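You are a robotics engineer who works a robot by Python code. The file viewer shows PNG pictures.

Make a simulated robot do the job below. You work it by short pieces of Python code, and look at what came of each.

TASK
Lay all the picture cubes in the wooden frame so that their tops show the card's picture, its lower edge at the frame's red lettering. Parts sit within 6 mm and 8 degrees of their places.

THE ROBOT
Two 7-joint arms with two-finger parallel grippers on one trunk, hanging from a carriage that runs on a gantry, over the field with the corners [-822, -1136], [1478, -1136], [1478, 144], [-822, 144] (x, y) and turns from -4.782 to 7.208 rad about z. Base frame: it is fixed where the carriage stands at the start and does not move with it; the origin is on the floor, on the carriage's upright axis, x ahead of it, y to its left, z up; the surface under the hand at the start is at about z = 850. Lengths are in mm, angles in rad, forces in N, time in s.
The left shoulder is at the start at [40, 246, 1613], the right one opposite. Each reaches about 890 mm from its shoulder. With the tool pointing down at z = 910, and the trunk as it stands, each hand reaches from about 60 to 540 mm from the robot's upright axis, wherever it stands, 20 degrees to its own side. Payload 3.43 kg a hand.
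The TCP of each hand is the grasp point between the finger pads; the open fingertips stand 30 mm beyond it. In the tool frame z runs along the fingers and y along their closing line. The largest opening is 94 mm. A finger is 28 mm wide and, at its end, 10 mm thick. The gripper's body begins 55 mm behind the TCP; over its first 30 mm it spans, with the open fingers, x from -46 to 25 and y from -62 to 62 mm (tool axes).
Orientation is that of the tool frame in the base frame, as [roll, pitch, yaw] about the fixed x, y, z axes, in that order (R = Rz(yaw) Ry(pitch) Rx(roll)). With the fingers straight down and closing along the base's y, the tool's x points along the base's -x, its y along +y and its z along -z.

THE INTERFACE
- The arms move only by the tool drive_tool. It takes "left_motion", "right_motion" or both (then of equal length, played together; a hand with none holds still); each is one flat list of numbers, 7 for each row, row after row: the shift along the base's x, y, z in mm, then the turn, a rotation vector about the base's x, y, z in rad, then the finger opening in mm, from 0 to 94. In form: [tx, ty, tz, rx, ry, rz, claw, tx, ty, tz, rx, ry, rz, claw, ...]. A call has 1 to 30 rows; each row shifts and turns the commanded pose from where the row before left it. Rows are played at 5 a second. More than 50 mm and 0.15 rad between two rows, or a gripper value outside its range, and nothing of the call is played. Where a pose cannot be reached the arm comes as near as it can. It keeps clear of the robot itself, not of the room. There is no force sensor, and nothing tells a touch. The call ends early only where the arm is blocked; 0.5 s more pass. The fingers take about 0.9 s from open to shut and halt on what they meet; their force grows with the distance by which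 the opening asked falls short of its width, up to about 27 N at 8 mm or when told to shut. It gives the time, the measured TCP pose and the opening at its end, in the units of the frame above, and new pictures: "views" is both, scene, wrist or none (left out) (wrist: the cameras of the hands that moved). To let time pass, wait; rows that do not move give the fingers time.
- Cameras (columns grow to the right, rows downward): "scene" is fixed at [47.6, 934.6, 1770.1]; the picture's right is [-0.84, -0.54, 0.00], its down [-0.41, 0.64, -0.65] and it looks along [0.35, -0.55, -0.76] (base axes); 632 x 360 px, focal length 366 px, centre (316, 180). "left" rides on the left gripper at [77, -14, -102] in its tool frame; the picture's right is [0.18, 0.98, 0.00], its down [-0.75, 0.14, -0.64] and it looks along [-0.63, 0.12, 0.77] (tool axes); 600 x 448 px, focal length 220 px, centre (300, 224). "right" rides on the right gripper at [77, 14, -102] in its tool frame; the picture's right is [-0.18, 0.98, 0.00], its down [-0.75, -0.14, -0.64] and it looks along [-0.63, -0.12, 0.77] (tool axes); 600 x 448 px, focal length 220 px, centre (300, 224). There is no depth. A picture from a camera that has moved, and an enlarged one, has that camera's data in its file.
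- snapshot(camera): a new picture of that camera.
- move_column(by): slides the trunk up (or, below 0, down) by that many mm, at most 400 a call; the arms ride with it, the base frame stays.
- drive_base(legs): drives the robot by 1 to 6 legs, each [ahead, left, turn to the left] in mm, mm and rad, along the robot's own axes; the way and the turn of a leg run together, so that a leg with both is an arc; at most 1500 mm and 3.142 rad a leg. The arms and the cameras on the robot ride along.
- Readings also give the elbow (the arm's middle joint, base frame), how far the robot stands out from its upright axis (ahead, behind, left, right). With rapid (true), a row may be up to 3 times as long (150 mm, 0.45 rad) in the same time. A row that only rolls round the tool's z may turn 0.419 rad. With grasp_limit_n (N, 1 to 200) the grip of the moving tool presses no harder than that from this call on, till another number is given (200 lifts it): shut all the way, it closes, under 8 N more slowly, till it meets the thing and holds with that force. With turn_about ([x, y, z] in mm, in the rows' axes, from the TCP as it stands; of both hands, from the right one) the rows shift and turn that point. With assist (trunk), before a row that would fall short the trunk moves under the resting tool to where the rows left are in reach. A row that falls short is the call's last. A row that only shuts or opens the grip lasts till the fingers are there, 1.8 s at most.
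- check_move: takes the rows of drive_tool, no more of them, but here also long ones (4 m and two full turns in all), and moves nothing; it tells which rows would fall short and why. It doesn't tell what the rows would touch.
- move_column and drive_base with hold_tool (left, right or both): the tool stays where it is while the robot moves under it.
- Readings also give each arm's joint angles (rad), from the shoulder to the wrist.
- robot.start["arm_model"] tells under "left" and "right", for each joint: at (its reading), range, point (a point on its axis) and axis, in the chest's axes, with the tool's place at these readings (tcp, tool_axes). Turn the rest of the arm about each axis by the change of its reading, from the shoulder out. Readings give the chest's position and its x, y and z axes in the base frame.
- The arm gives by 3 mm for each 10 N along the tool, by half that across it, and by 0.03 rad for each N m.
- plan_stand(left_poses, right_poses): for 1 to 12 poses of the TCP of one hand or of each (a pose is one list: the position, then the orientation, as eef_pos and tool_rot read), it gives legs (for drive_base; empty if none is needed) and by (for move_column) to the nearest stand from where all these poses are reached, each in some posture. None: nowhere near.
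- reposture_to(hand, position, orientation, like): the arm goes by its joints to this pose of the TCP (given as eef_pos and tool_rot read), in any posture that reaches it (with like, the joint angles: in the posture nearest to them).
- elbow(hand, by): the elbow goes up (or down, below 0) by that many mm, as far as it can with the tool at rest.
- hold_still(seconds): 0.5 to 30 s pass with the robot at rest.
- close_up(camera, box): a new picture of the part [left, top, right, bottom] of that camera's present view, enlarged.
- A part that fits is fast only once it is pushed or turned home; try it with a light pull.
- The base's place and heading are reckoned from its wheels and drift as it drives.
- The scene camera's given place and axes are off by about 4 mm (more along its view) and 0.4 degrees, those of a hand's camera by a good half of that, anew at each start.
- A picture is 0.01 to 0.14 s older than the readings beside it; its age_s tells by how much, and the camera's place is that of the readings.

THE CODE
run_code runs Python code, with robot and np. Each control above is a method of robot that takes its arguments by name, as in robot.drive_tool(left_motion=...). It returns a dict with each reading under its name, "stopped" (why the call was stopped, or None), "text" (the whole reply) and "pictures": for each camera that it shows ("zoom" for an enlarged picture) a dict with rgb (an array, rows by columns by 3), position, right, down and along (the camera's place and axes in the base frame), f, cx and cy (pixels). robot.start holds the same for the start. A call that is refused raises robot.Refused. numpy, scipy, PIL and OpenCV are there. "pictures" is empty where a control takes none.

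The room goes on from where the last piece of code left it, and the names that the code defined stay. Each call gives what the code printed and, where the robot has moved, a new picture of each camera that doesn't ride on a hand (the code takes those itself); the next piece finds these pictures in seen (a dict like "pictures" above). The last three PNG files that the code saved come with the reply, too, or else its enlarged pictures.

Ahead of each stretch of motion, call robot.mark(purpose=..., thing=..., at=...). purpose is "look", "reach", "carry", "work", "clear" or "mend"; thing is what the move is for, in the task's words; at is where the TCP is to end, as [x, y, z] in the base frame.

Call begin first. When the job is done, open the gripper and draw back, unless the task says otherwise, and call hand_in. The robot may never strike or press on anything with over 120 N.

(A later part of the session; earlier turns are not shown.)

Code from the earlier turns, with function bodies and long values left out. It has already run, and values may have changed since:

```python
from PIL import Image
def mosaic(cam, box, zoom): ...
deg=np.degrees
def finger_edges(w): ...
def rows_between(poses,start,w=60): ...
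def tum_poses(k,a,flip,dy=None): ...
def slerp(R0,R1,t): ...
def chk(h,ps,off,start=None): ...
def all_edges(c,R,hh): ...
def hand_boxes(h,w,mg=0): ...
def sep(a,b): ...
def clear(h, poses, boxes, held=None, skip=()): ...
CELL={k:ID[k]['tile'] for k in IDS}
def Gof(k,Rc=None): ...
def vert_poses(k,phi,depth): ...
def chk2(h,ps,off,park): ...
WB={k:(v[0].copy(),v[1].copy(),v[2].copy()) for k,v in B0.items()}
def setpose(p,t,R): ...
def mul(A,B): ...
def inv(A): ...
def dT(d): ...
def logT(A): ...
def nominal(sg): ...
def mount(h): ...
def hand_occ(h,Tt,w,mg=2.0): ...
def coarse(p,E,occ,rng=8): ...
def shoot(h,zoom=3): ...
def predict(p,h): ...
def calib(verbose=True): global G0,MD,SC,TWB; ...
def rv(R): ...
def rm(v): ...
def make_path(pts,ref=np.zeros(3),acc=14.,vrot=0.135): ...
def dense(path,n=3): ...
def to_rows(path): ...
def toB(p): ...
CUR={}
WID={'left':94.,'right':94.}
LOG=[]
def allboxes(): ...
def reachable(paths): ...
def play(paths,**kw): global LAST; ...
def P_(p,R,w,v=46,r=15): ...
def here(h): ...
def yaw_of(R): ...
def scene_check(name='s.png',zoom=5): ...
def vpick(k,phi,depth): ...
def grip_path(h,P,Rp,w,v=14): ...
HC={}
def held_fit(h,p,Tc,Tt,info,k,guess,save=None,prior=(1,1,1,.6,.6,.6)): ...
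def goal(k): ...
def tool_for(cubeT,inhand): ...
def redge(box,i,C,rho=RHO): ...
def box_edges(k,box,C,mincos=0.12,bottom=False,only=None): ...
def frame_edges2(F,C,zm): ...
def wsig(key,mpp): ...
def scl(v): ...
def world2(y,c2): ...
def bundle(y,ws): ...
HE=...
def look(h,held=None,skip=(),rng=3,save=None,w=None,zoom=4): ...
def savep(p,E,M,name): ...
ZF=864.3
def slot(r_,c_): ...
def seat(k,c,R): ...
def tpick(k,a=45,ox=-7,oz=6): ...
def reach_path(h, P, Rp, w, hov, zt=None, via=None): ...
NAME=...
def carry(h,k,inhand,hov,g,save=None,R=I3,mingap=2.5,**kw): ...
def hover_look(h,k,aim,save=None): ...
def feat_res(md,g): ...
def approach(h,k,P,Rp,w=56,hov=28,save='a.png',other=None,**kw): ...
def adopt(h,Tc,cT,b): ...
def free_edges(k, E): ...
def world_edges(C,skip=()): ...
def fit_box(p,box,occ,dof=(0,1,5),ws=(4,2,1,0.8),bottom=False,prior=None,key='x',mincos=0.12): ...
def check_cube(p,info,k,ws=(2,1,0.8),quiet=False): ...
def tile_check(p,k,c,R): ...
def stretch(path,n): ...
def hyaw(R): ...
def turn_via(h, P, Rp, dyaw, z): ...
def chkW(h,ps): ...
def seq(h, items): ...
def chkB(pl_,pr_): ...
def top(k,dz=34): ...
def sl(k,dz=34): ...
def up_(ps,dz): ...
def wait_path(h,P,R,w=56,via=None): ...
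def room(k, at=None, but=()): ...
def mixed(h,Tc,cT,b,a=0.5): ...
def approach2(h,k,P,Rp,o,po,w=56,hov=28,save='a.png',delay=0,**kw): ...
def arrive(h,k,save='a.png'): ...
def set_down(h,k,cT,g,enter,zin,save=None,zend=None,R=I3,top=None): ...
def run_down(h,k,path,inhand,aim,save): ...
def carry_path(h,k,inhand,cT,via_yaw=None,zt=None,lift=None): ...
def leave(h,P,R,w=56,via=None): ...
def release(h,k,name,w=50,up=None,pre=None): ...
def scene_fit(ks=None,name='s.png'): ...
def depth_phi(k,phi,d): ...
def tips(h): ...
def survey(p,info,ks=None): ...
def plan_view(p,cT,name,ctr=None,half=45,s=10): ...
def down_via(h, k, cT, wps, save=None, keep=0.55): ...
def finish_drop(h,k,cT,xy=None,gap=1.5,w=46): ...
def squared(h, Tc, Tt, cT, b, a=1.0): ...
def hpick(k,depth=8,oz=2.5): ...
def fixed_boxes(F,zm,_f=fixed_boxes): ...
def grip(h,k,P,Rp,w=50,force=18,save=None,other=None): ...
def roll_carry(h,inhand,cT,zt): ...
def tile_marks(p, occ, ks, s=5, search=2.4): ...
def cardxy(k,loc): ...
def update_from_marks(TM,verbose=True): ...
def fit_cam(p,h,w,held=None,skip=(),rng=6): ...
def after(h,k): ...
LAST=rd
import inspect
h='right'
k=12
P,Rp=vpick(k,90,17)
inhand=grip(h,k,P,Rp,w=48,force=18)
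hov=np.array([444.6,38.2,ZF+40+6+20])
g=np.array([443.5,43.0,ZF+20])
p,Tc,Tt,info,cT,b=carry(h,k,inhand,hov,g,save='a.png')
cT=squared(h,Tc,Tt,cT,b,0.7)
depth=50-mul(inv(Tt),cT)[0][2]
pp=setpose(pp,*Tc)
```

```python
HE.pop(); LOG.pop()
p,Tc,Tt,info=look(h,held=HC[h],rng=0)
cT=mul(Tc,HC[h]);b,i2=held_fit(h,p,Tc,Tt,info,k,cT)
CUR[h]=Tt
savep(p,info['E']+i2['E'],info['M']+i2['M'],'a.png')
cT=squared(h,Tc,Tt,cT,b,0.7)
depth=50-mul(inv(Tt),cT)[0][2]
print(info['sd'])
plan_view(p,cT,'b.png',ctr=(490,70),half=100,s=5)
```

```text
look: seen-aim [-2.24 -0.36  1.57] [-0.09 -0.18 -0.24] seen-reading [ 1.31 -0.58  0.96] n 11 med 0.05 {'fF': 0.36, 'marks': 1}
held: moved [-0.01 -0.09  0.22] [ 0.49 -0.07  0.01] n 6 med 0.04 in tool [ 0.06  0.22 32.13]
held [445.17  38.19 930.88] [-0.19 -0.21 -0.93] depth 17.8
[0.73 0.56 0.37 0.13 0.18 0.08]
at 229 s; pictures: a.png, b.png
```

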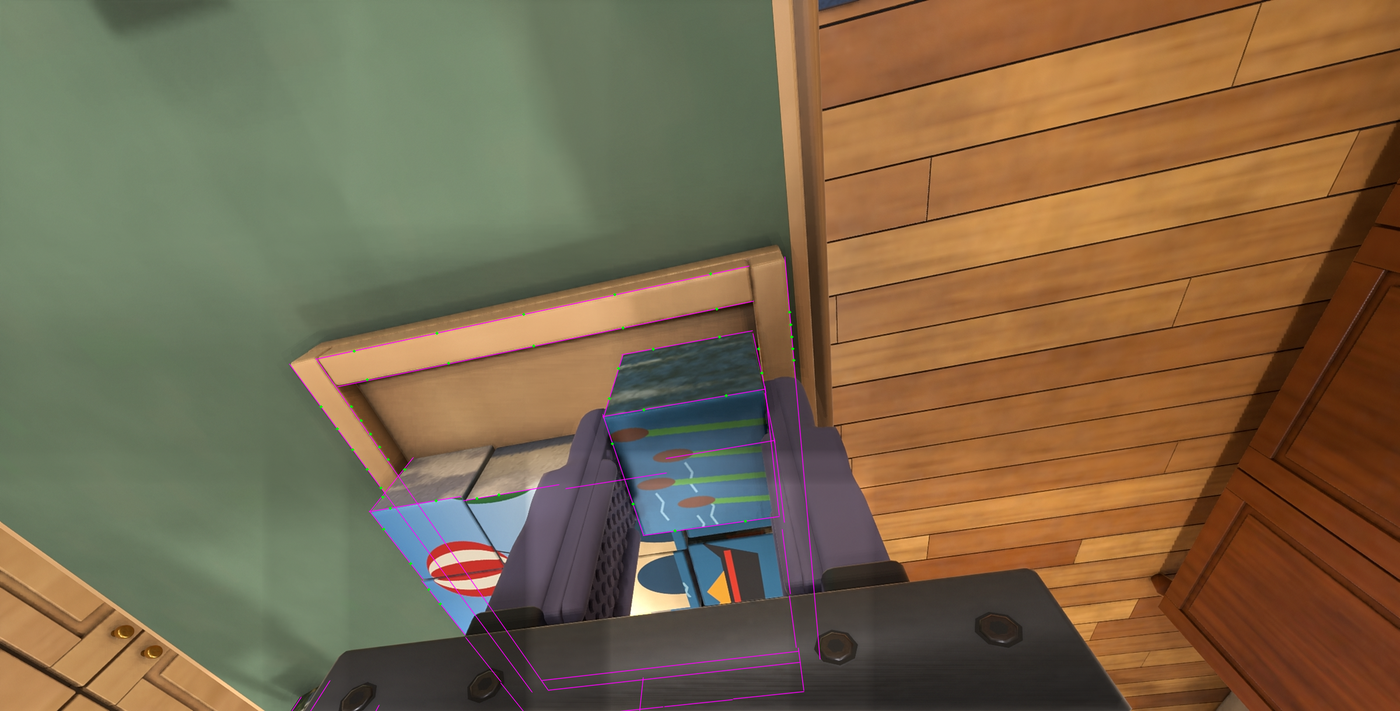

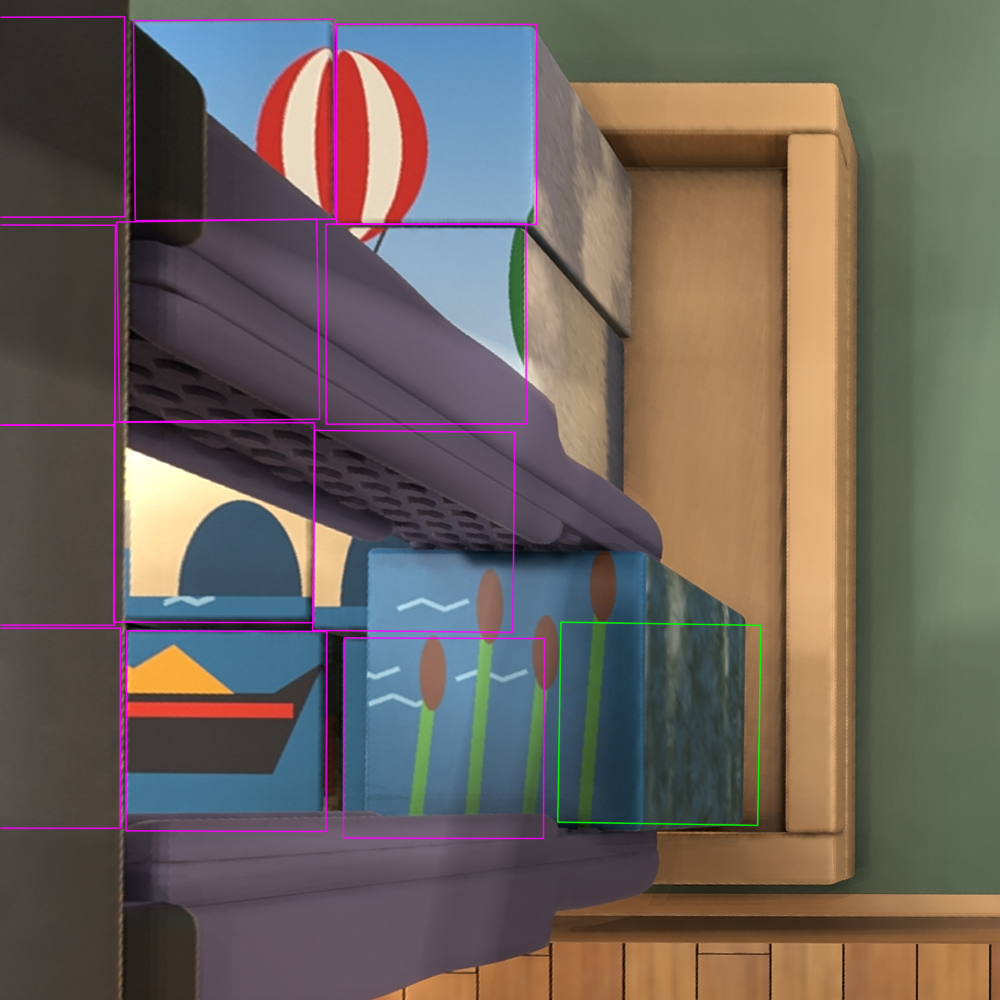

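```python
d_=list(look.__defaults__);print(d_);d_[2]=1;look.__defaults__=tuple(d_)
p,Tc,Tt,info,cT=down_via(h,k,cT,[(445,38.2,41.5,5),(444.9,38.4,27,11),(444.6,43.5,16.5,5),(444.4,43.5,9,5),(443.2,43.0,0.3,5)],save='a.png')
print(cT[0]-[0,0,ZF+20])
plan_view(p,cT,'b.png',ctr=(490,70),half=100,s=5)
```

```text
[None, (), 3, None, None, 4]
down 11 [(-2.4, 'held', 16), (0.2, 'held', 'floor'), (0.9, 'held', 'fN'), (1.3, 'held', 'fR'), (3.6, 'tip-1', 16), (3.7, 'tip1', 16), (3.9, 'held', 17), (8.4, 'fin1', 16)] every row is in reach
right t 231.1 rows 10 reading-aim [-1.47 -0.63  0.18] [-0.1  -0.02  0.18] w 39.0 q [-0.112, 0.492, -1.176, 1.831, -0.305, -1.321, -0.058]
look: seen-aim [-0.01  0.59 -0.38] [ 0.05  0.01 -0.  ] seen-reading [ 0.8   0.35 -0.6 ] n 7 med 0.05 {'marks': 0}
cube - aim [-0.02  0.62 -0.38] [-0.14 -0.19 -0.  ]
[443.18  43.62  -0.08]
at 231 s; pictures: scene, a.png, b.png
```

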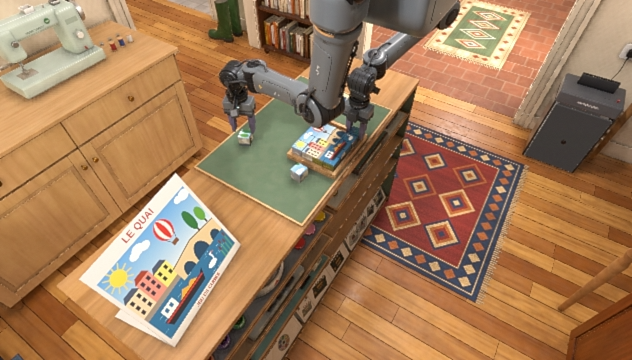

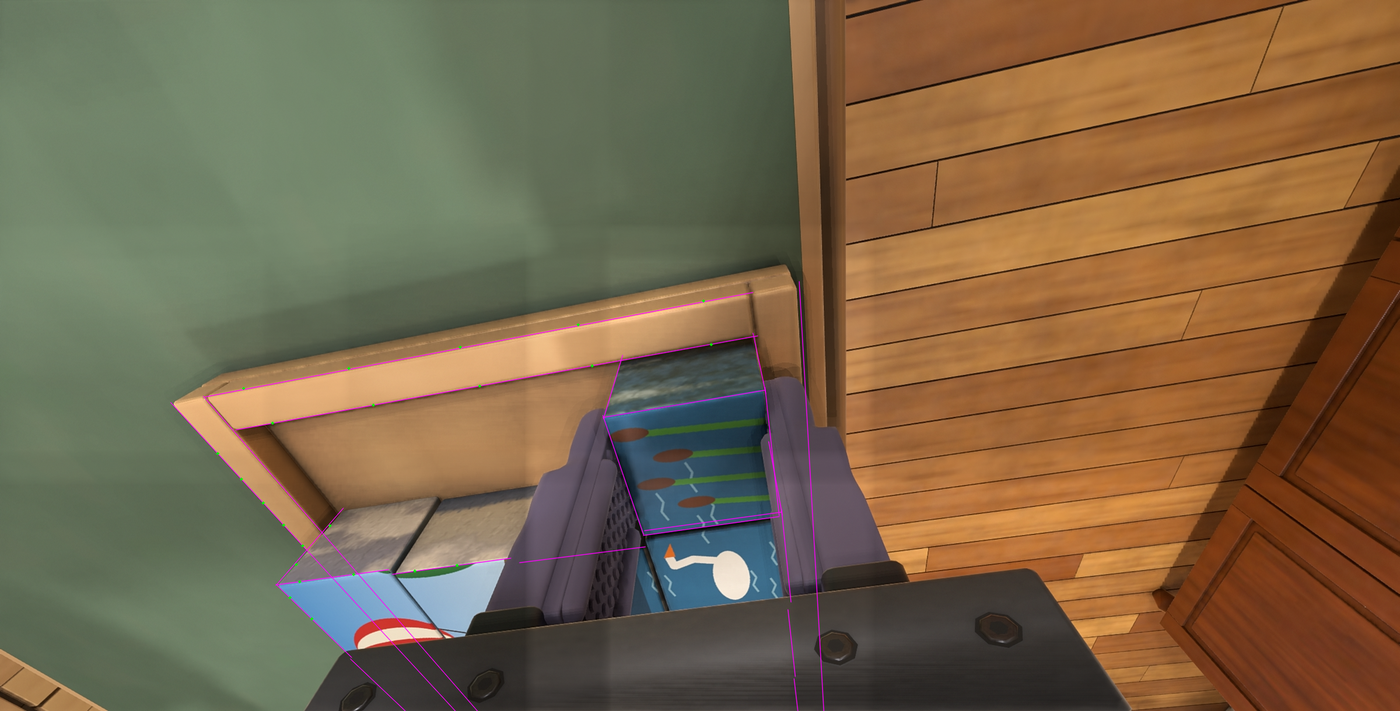

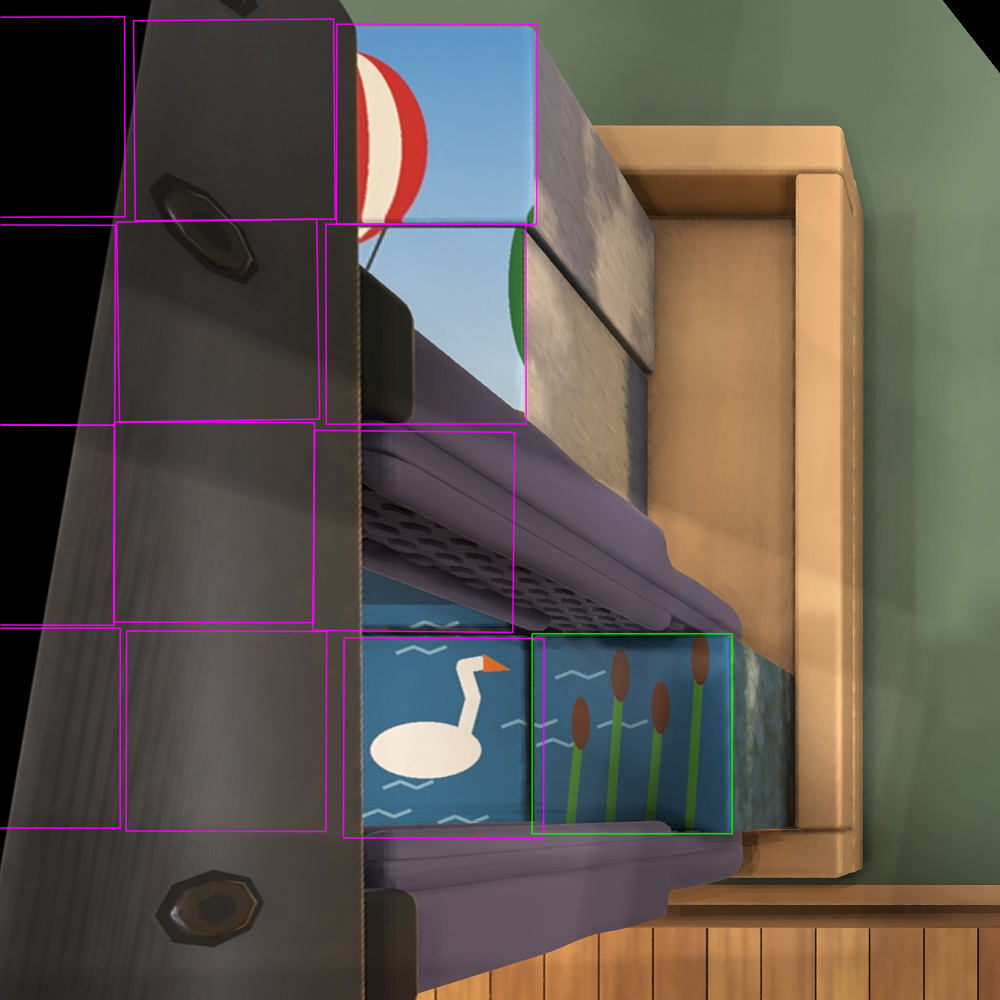

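```python
WB[16]=(WB[16][0]+[0,3.0,0],)+tuple(WB[16][1:])
seat(k,*cT);release(h,k,NAME[k],w=48);p,Tc,Tt,info=after(h,k)
plan_view(p,None,'b.png',ctr=(490,70),half=100,s=5)
k=15
P,Rp=vpick(k,180,7.5)
print(P,NAME[k],CELL[k])
approach(h,k,P,Rp,w=54,hov=22,zt=ZF+40+20)
```

```text
release [(3.8, 'tip1', 12), (4.1, 'tip-1', 12), (6.5, 'tip-1', 16)]
right t 232.8 rows 5 reading-aim [ 0.84 -2.01 -2.13] [-0.04 -0.03  0.18] w 48.1 q [-0.169, 0.497, -1.101, 1.927, -0.349, -1.395, -0.072]
look: seen-aim [ 0.13 -0.75 -1.55] [ 0.02 -0.22 -0.12] seen-reading [ 0.11 -0.47 -0.4 ] n 15 med 0.08 {'16': 0.31, 'marks': 5}
  12 (3, 4) [442.39  43.71] yaw -0.08 shift [-0.79  0.09] off grid [-0.66  1.58] marks 3
[ 575.45 -116.89  916.9 ] right arch (2, 4)
reach 10 [(10.3, 'tip1', 16), (10.3, 'tip1', 12), (10.6, 'tip-1', 16), (10.6, 'tip-1', 12), (14.5, 'tip-1', 15)] every row is in reach
right t 235.2 rows 9 reading-aim [ 0.37 -0.63  1.3 ] [0.09 0.36 0.51] w 53.4 q [-0.391, 0.211, -0.084, 1.845, -0.887, -1.36, -0.531]
look: seen-aim [0.5  0.41 2.  ] [-0.02  0.39  0.29] seen-reading [-1.06  0.68  1.88] n 6 med 0.06 {'marks': 0}
cube 15 shift [0.   0.03] yaw -0.13 n 6 of 6 med 0.05 sd [0.06 0.11 0.3 ]
at 235 s; pictures: scene, b.png, a.png
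```

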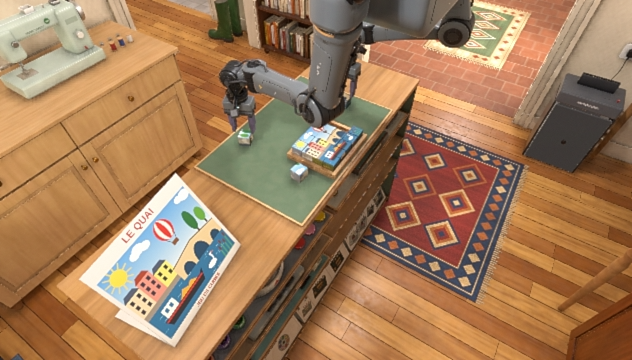

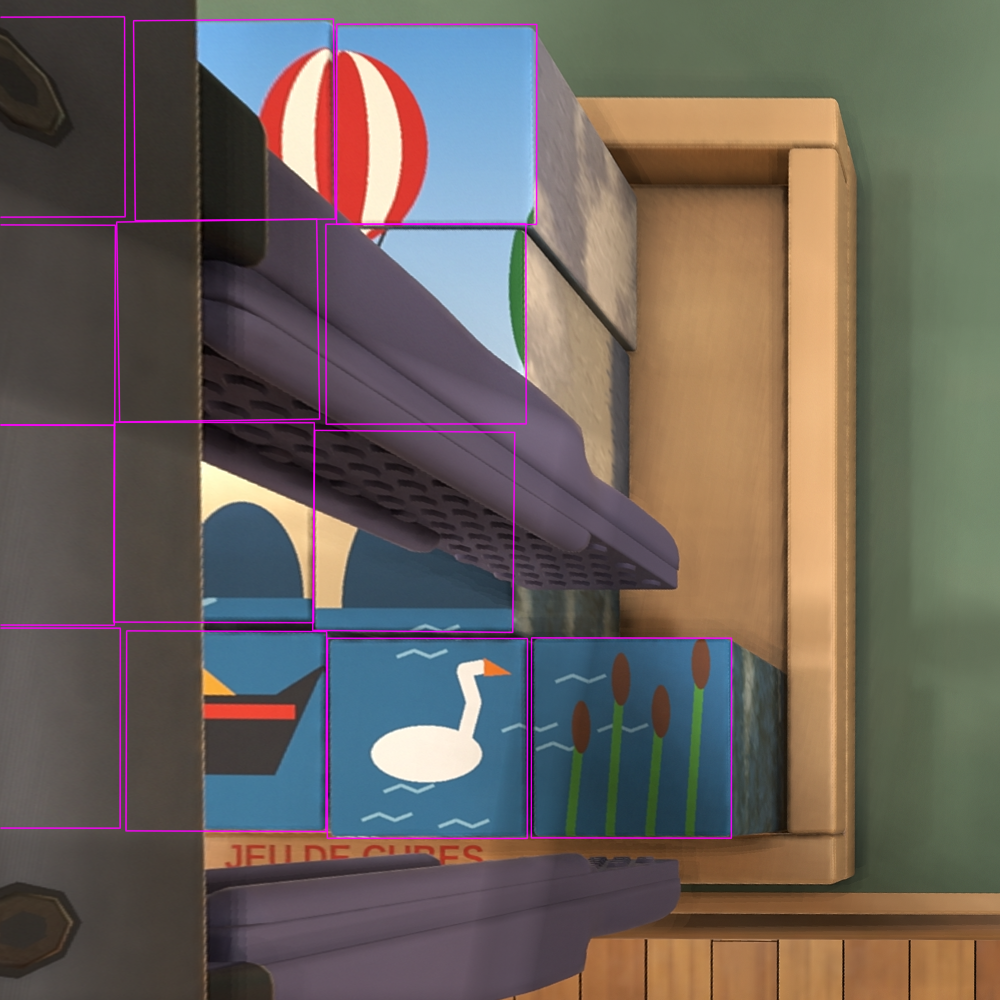

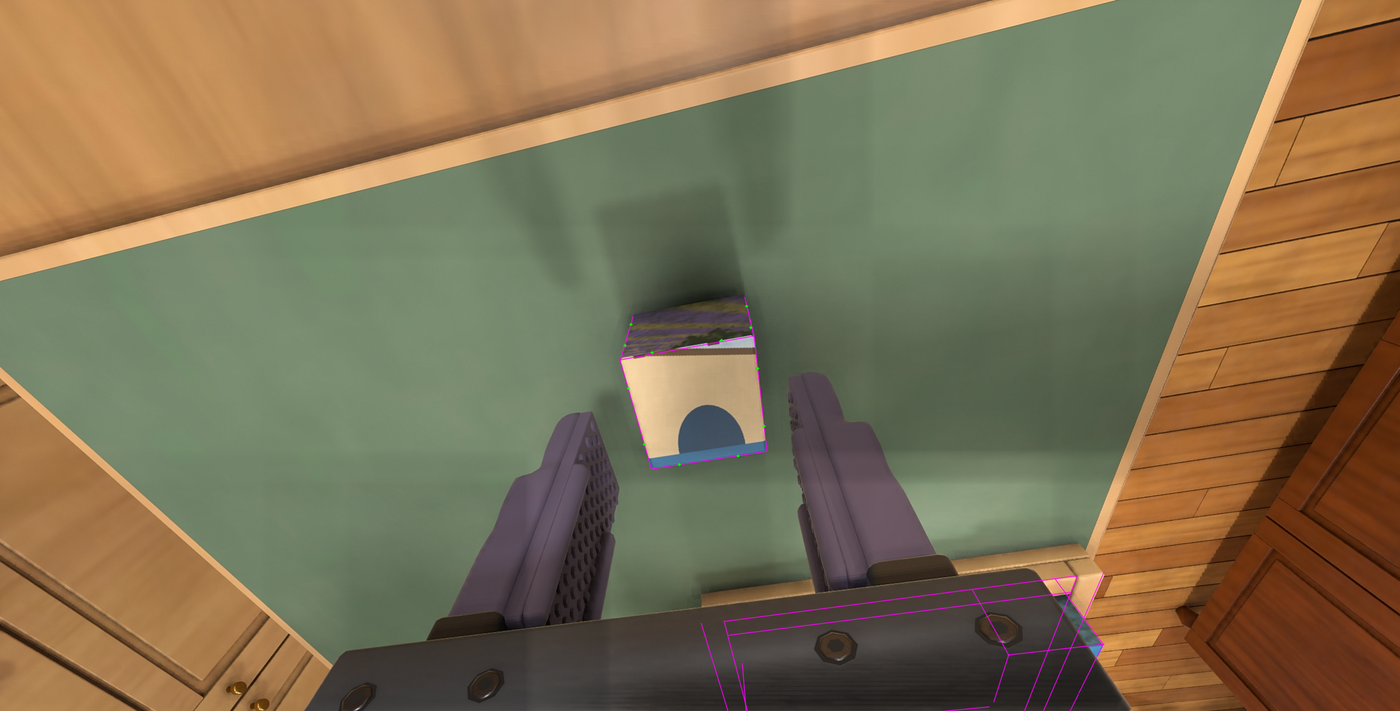

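```python
P,Rp=vpick(k,180,7.5)
inhand=grip(h,k,P,Rp,w=48,force=18)
lo,hi=room(k)
hov=np.array([486.2,44.2,ZF+40+6+20]); g=np.array([483.8,44.0,ZF+20])
p,Tc,Tt,info,cT,b=carry(h,k,inhand,hov,g,save='a.png')
tile_check(p,k,*b)
cT=squared(h,Tc,Tt,cT,b,0.7)
depth=50-mul(inv(Tt),cT)[0][2]
print(cT, depth)
plan_view(p,cT,'b.png',ctr=(500,70),half=100,s=5)
```

```text
grip [(4.0, 'tip-1', 15), (4.0, 'tip1', 15), (18.5, 'fin-1', 15), (18.5, 'fin1', 15)]
right t 237.4 rows 5 reading-aim [-1.03 -0.88 -1.  ] [0.2  0.01 0.13] w 39.1 q [-0.368, 0.304, -0.194, 1.778, -0.768, -1.267, -0.518]
code20:41: RuntimeWarning: Mean of empty slice.
  s_=p['gm'][uv[:,1].clip(0,H-1),uv[:,0].clip(0,W-1)].mean()
numpy/_core/_methods.py:144: RuntimeWarning: invalid value encountered in divide
  ret = ret.dtype.type(ret / rcount)
Traceback (most recent call last):
  File "code102", line 2, in <module>
    inhand=grip(h,k,P,Rp,w=48,force=18)
  File "code71", line 12, in grip
    p,Tc,Tt,info=look(h,skip=(k,),rng=2)
                 ~~~~^^^^^^^^^^^^^^^^^^^
  File "code29", line 51, in look
    q=predict(p,h);Tc,info=fit_cam(q,h,LAST[h+'_width'] if w is None else w,held=held,skip=skip,rng=rng)
                           ~~~~~~~^^^^^^^^^^^^^^^^^^^^^^^^^^^^^^^^^^^^^^^^^^^^^^^^^^^^^^^^^^^^^^^^^^^^^^
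  File "code81", line 23, in fit_cam
    if rng and len(TM)<8: Tc=(Tc[0]+coarse(p,E,occ,rng),Tc[1])
                              ~~~~~^~~~~~~~~~~~~~~~~~~~
TypeError: unsupported operand type(s) for +: 'float' and 'NoneType'
at 237 s; pictures: scene, 1923_zoom.png, 1924_zoom.png, 1925_zoom.png
```

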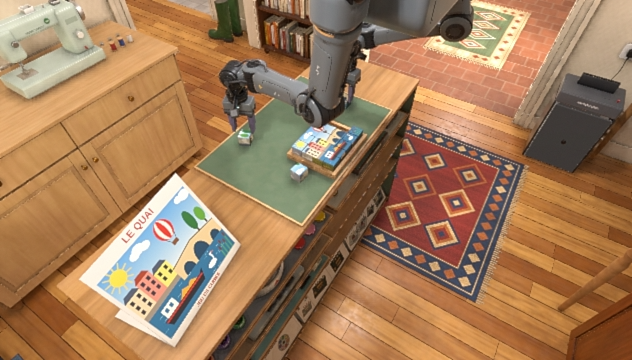

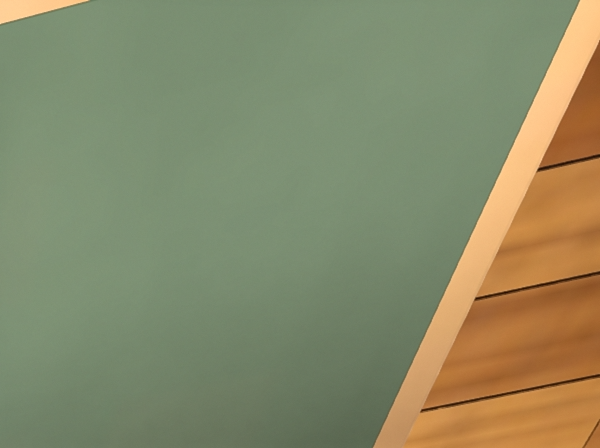

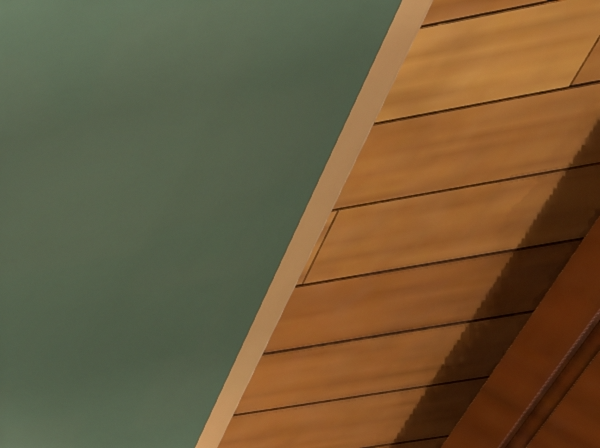

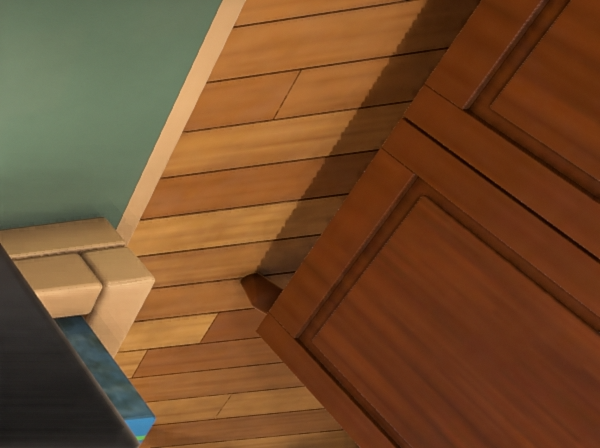

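```python
Image.fromarray(robot.snapshot(camera='right')['pictures']['right']['rgb']).save('a.png')
```

```text
at 237 s; pictures: a.png
```

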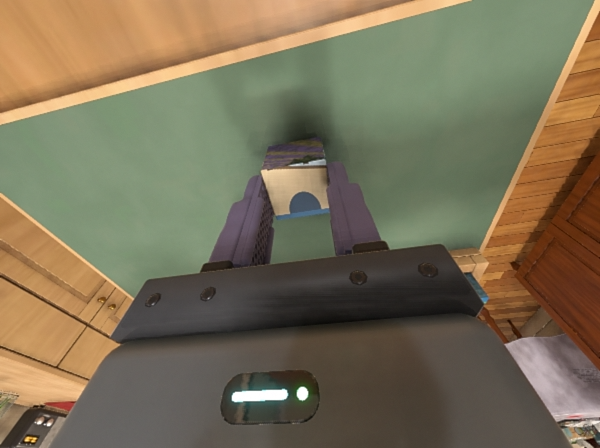

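```python
def gripped(h,k,save=None):
    try: p,Tc,Tt,info=look(h,skip=(k,),rng=2)
    except (TypeError,ValueError):
        print('no other edges in view: the cube itself is the reference'); p,Tc,Tt,info=look(h,rng=2)
    occ={j:v for j,v in info['occ'].items() if j!=k};occ.update(hand_occ(h,Tt,LAST[h+'_width']+1.5,0.3))
    b,i2=fit_box(p,WB[k],occ,ws=(2,1,0.8),bottom=True,prior=np.array([1,1,1,1,1,1.5]))
    if b is None: b=WB[k];i2['med']=9
    HC[h]=mul(inv(Tc),b[:2]);ih=mul(inv(Tt),b[:2])
    print('gripped: cube moved',(b[0]-WB[k][0])[:2],'%.2f'%deg(rv(b[1]@WB[k][1].T))[2],'n',i2['n'],'med %.2f'%i2['med'],'in tool',ih[0],'width',LAST[h+'_width'])
    if save: savep(p,info['E']+i2['E'],info['M']+i2['M'],save)
    if info['n']<8: HE.pop()
    CUR[h]=Tt;WB[k]=b
    assert 36.5<LAST[h+'_width']<41
    return ih
def grip(h,k,P,Rp,w=50,force=18,save=None,other=None):
    path=grip_path(h,P,Rp,w)
    c_=clear(h,dense(path[:-1]),allboxes());print('grip',c_[:6])
    assert c_==[] or c_[0][0]>1.5
    paths={h:path}
    if other:
        o,po=other;n=max(len(po),len(path)-1);po=stretch(po,n);paths={h:[path[0]]*(n-len(path)+1)+path,o:po+[po[-1]]}
        c2=clear(o,dense(po),allboxes());print('other',c2[:3]);assert not c2 or c2[0][0]>3
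    txt=reachable(paths);assert txt=='every row is in reach',txt
    play(paths,grasp_limit_n=force)
    return gripped(h,k,save)
inhand=gripped(h,k)
assert abs(inhand[0][2]-42.5)<1.8 and np.abs(inhand[0][:2]).max()<2
lo,hi=room(k)
hov=np.array([486.2,44.2,ZF+40+6+20]); g=np.array([483.8,44.0,ZF+20])
p,Tc,Tt,info,cT,b=carry(h,k,inhand,hov,g,save='a.png')
tile_check(p,k,*b)
cT=squared(h,Tc,Tt,cT,b,0.7)
depth=50-mul(inv(Tt),cT)[0][2]
print(cT, depth)
plan_view(p,cT,'b.png',ctr=(500,70),half=100,s=5)
```

```text
no other edges in view: the cube itself is the reference
look: seen-aim [ 0.   -0.04  0.19] [ 0.11 -0.05 -0.06] seen-reading [ 0.6   0.84 -0.13] n 4 med 0.07 {'marks': 0}
gripped: cube moved [ 0.04 -0.  ] -0.04 n 6 med 0.05 in tool [ 0.05 -0.   42.69] width 39.1
room x 482.4..567.0 [12, 'wall']  y 41.6..47.0 ['wall', 17]
carry 20 [(6.0, 'held', 17), (6.0, 'held', 6), (6.0, 'held', 12), (6.0, 'held', 16)] every row is in reach
right t 241.7 rows 19 reading-aim [-0.82 -1.31  0.  ] [ 0.25 -0.07  0.39] w 39.1 q [-0.216, 0.309, -0.747, 1.908, -1.148, -1.485, -1.21]
look: seen-aim [ 0.04 -1.31 -0.1 ] [0.25 0.09 0.33] seen-reading [0.85 0.21 0.35] n 62 med 0.15 {'12': 0.55, '16': 0.39, 'marks': 38}
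held: moved [ 0.26 -0.03  0.45] [0.09 0.3  0.09] n 6 med 0.06 in tool [ 0.3   0.03 42.24]
cube - aim [-0.03 -1.13 -0.1 ] [0.25 0.09 0.33] | refit [ 0.23 -1.16  0.35] [0.34 0.39 0.42]
tile match by quarter turns [0.57, 0.06, -0.42, 0.11]
held [486.35  43.05 930.52] [0.29 0.09 0.3 ] depth 7.6
(array([486.35,  43.05, 930.52]), array([[ 1.  , -0.01,  0.  ],
       [ 0.01,  1.  , -0.01],
       [-0.  ,  0.01,  1.  ]])) 7.625256549492974
at 242 s; pictures: scene, a.png, b.png
```

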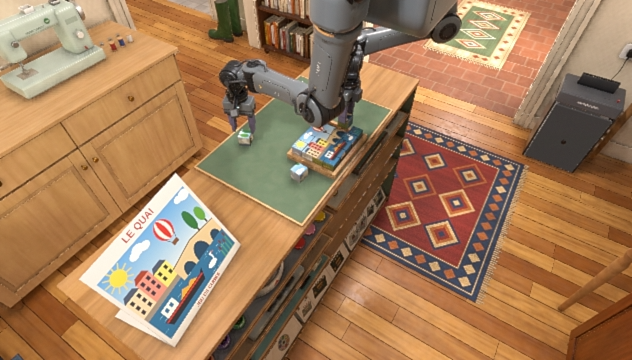

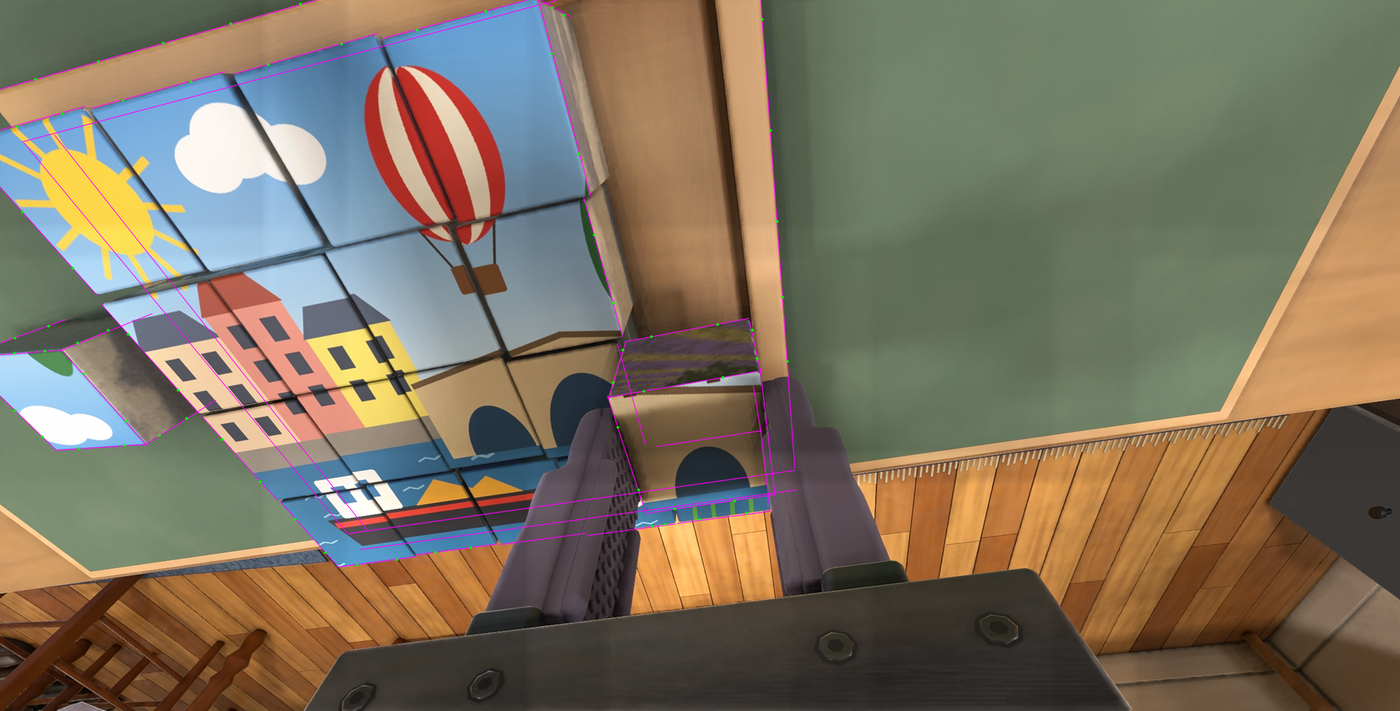

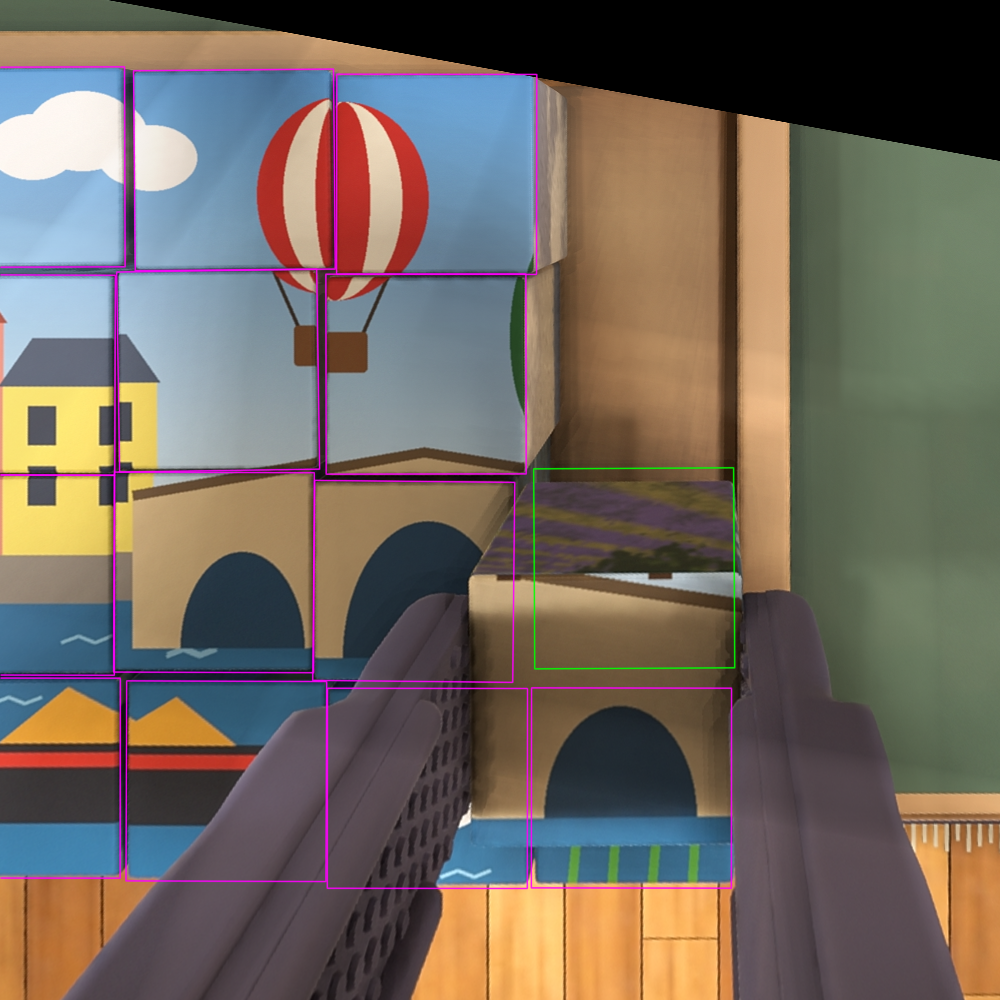

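```python
p,Tc,Tt,info,cT=down_via(h,k,cT,[(486.1,43.0,41.5,5),(485.8,43.3,26,11),(484.2,44.0,16,5),(483.6,44.0,depth+2.3,4)])
print(cT[0], tips(h))
plan_view(p,cT,'b.png',ctr=(500,70),half=100,s=5)
```

```text
down 9 [(0.9, 'held', 6), (1.2, 'held', 12), (1.3, 'held', 16), (2.5, 'held', 'fR'), (2.9, 'held', 17), (7.4, 'tip-1', 12), (7.4, 'tip1', 12), (9.8, 'held', 'floor')] every row is in reach
right t 243.6 rows 8 reading-aim [-0.99  0.13  0.09] [-0.06 -0.16 -0.15] w 39.1 q [-0.023, 0.426, -1.035, 1.808, -0.927, -1.325, -1.152]
look: seen-aim [-0.16  0.28 -0.27] [-0.03 -0.02 -0.24] seen-reading [ 0.87  0.22 -0.86] n 46 med 0.10 {'marks': 32}
cube - aim [-0.15  0.25 -0.27] [ 0.26  0.07 -0.24]
[483.45  44.25 893.95] 1.8714823618017817
at 244 s; pictures: scene, b.png
```

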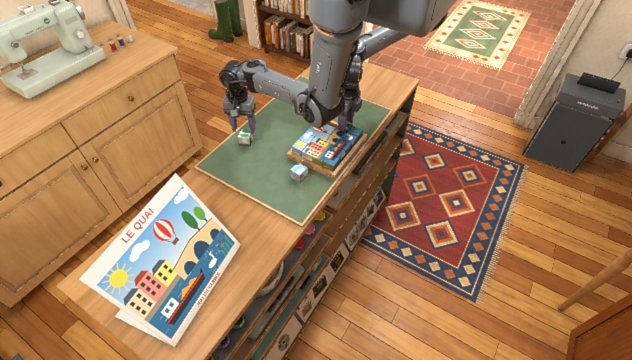

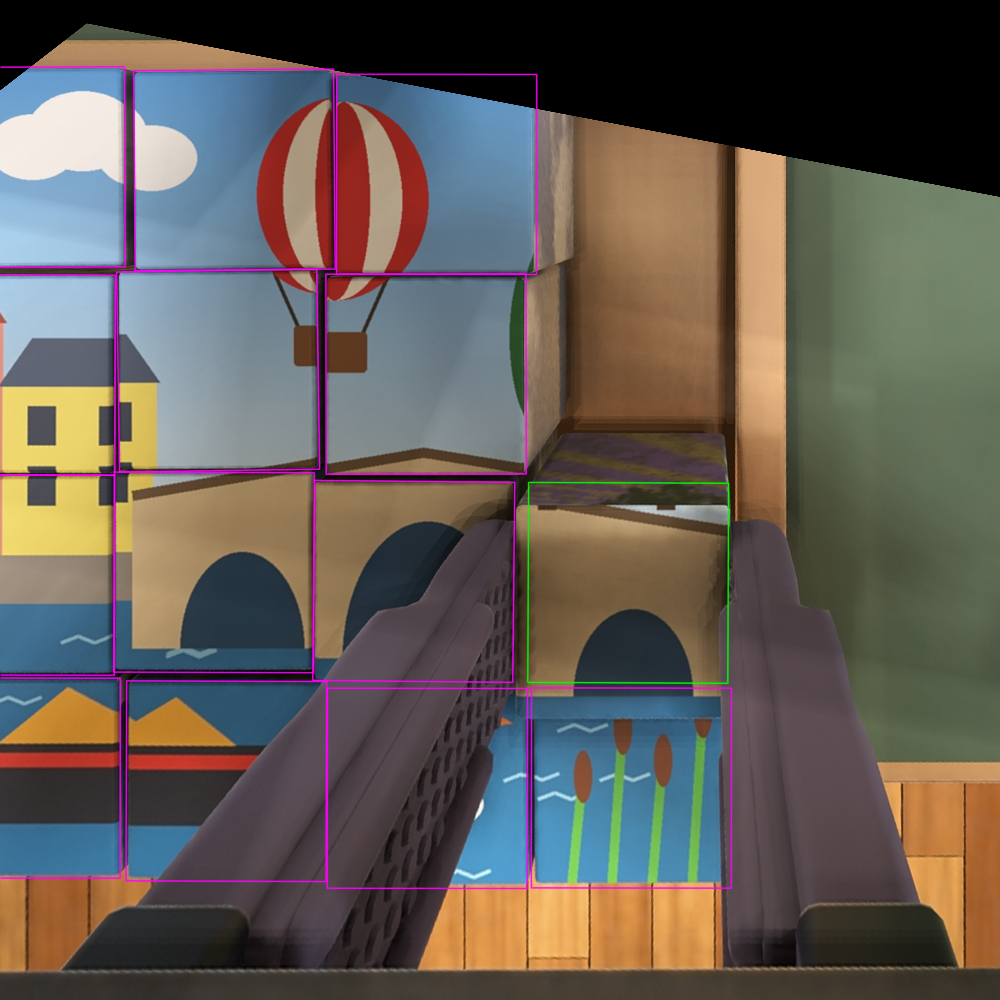

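```python
p,Tc,Tt,info=finish_drop(h,k,cT)
plan_view(p,None,'b.png',ctr=(500,100),half=120,s=4)
_=arrive('left',9)
print(CUR['right'][0],CUR['left'][0],WID)
```

```text
release [(2.1, 'tip-1', 17), (3.0, 'tip-1', 15), (3.0, 'tip1', 15)]
right t 245.1 rows 3 reading-aim [ 0.87 -1.64 -0.35] [-0.03 -0.2   0.08] w 46.2 q [-0.063, 0.41, -0.972, 1.836, -0.988, -1.36, -1.145]
look: seen-aim [ 0.02 -0.53 -0.13] [-0.06 -0.   -0.01] seen-reading [ 0.35 -1.01 -0.42] n 54 med 0.16 {'marks': 36}
  15 (2, 4) [483.23  44.48] yaw -0.58 shift [-0.23  0.22] off grid [-0.92  2.36] marks 3
look: seen-aim [-0.77 -0.54  0.03] [0.23 0.27 0.13] seen-reading [-1.15 -0.21 -0.04] n 12 med 0.06 {'5': 0.47, 'marks': 0}
cube 9 shift [-0.07  0.  ] yaw -0.32 n 6 of 6 med 0.07 sd [0.11 0.1  0.39]
[483.38  43.55 946.22] [765.44 254.35 940.93] {'left': np.float64(54.0), 'right': 46.0}
at 245 s; pictures: scene, b.png, a.png
```

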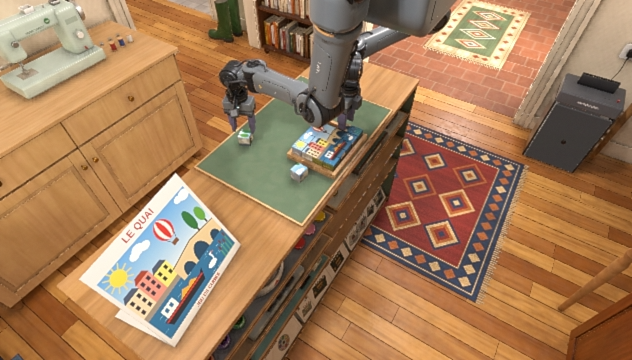

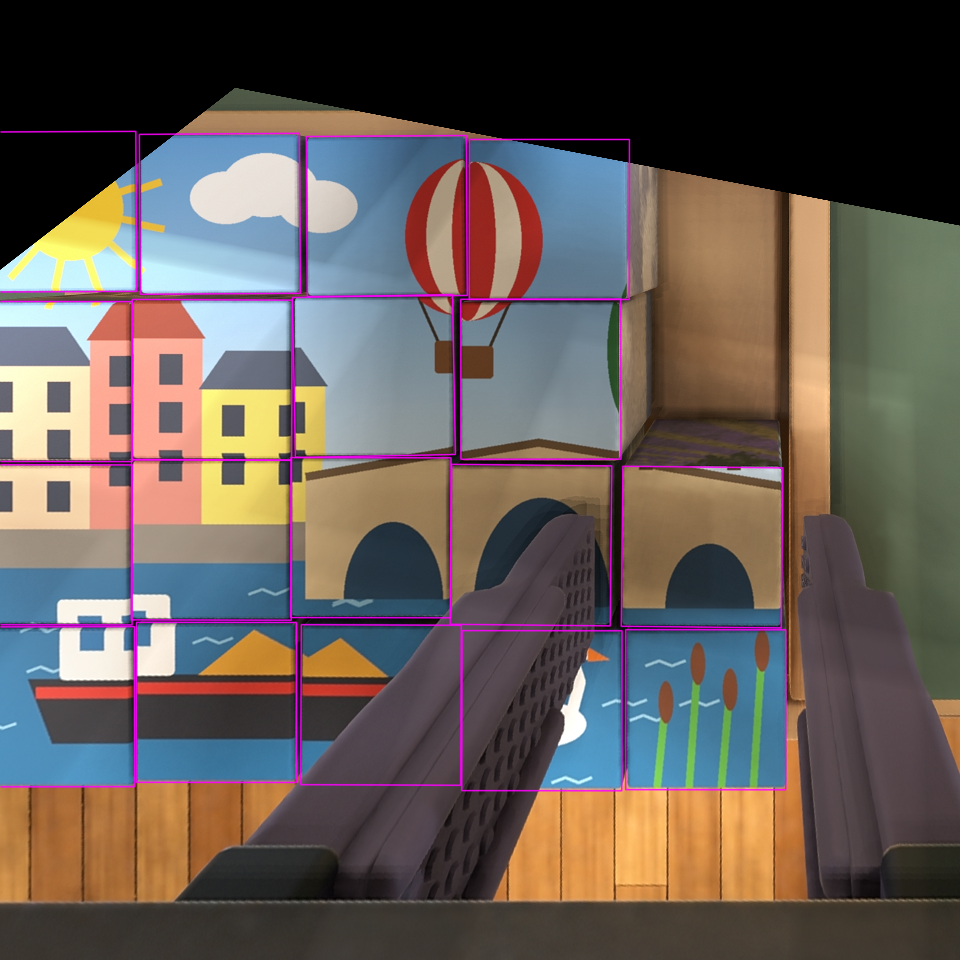

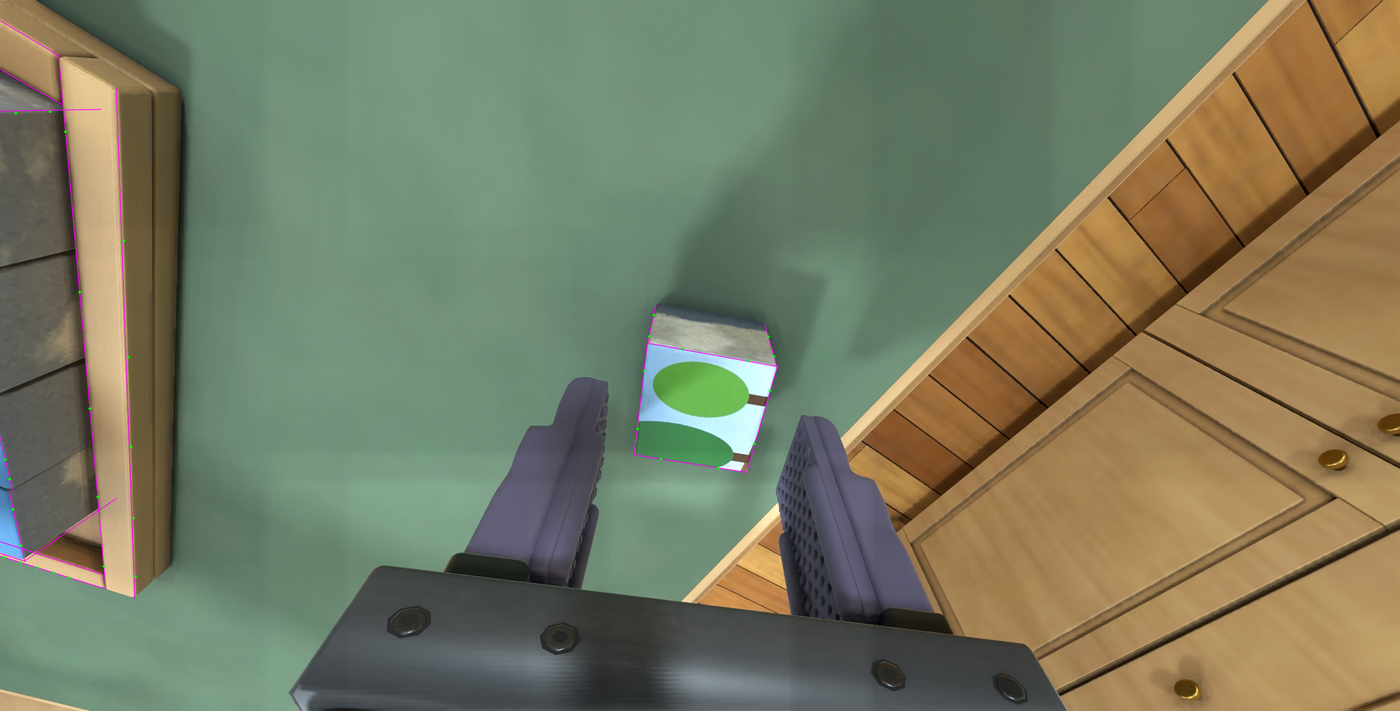

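```python
h='left';k=9
P,Rp=vpick(k,90,7.5)
po=leave('right',np.array([480,-210,1010.]),CUR['right'][1],w=56)
print(len(po),reachable({'right':po}), P)
robot.mark(purpose='reach',thing='picture cube (%s)'%NAME[k],at=toB(P))
inhand=grip(h,k,P,Rp,w=48,force=18,other=('right',po),save='a.png')
lo,hi=room(k)
```

```text
11 every row is in reach [766.14 254.9  916.9 ]
grip [(4.0, 'tip-1', 9), (4.0, 'tip1', 9), (18.5, 'fin-1', 9), (18.5, 'fin1', 9)]
other [(11.8, 'tip1', 15), (11.9, 'tip1', 12), (12.0, 'tip-1', 17)]
left t 248.8 rows 11 reading-aim [ 1.53 -0.05 -0.51] [-0.02 -0.18 -0.23] w 39.1 q [0.103, -0.119, -0.195, 1.265, 0.482, -1.363, -1.428]
right t 248.8 rows 11 reading-aim [-1.76 -0.22  2.11] [ 0.04 -0.14  0.09] w 56.0 q [-0.534, 1.04, -0.328, 2.211, -1.037, -0.888, -1.255]
look: seen-aim [ 1.42 -1.27 -0.2 ] [-0.06 -0.15 -0.01] seen-reading [ 0.07 -0.21  0.29] n 2 med 0.00 {'marks': 0}
gripped: cube moved [ 1.46 -0.85] -0.19 n 5 med 0.04 in tool [ 0.46  0.12 42.3 ] width 39.1
room x 523.4..567.0 [15, 'wall']  y 41.6..44.8 ['wall', 6]
at 249 s; pictures: scene, a.png
```

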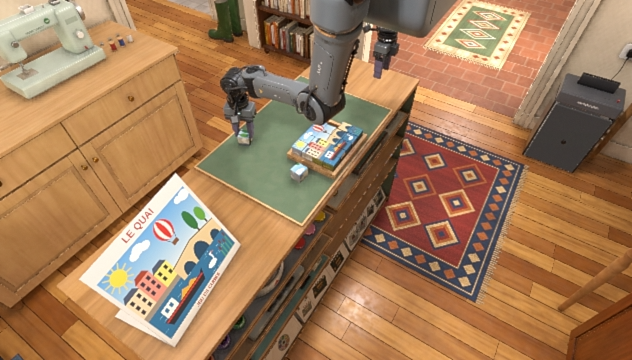

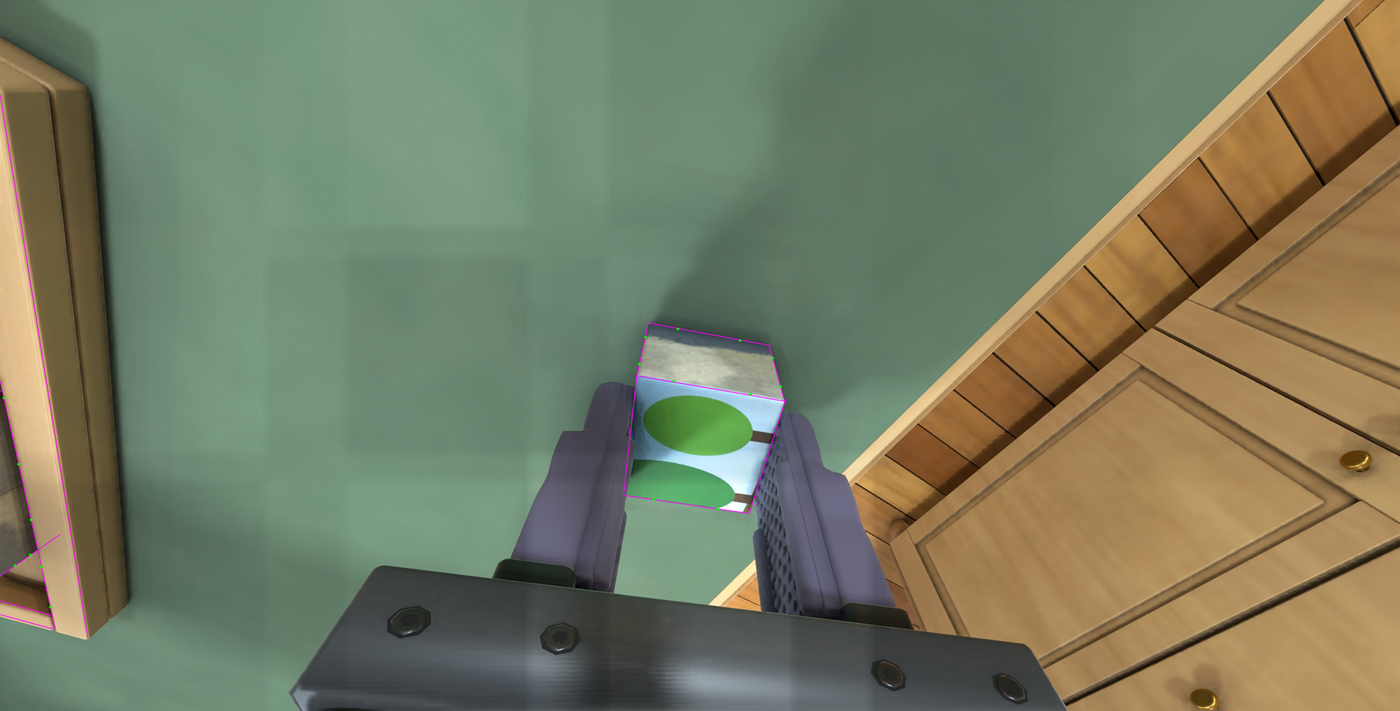

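```python
hov=np.array([526.6,40.2,ZF+40+6+20]); g=np.array([524.2,43.3,ZF+20])
p,Tc,Tt,info,cT,b=carry(h,k,inhand,hov,g,save='a.png')
tile_check(p,k,*b)
cT=squared(h,Tc,Tt,cT,b,0.7)
depth=50-mul(inv(Tt),cT)[0][2]
print(cT, depth, info['sd'])
plan_view(p,cT,'b.png',ctr=(510,70),half=100,s=5)
```

```text
carry 28 [(6.0, 'held', 6), (6.0, 'held', 20), (6.0, 'held', 15), (6.8, 'held', 17), (30.0, 'held', 2)] every row is in reach
left t 254.6 rows 27 reading-aim [-1.08  1.35  0.4 ] [ 0.03  0.13 -0.39] w 39.1 q [-0.01, 0.017, -1.281, 1.587, 1.168, -1.569, 1.684]
look: seen-aim [-0.66  1.14  0.53] [-0.08  0.3  -0.22] seen-reading [-0.4  -0.62 -0.69] n 14 med 0.08 {'marks': 3}
held: moved [ 0.03 -0.07 -0.05] [ 0.44  0.12 -0.01] n 7 med 0.04 in tool [ 0.53  0.09 42.35]
cube - aim [-0.89  1.08  0.54] [-0.08  0.3  -0.22] | refit [-0.86  1.02  0.49] [ 0.36  0.42 -0.23]
tile match by quarter turns [0.89, -0.07, -0.15, -0.12]
held [525.74  41.24 930.8 ] [-0.08  0.41 -0.05] depth 7.7
(array([525.74,  41.24, 930.8 ]), array([[ 1.  ,  0.  ,  0.01],
       [-0.  ,  1.  ,  0.  ],
       [-0.01, -0.  ,  1.  ]])) 7.663132151585387 [0.68 0.46 0.16 0.12 0.15 0.1 ]
at 255 s; pictures: scene, a.png, b.png
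```

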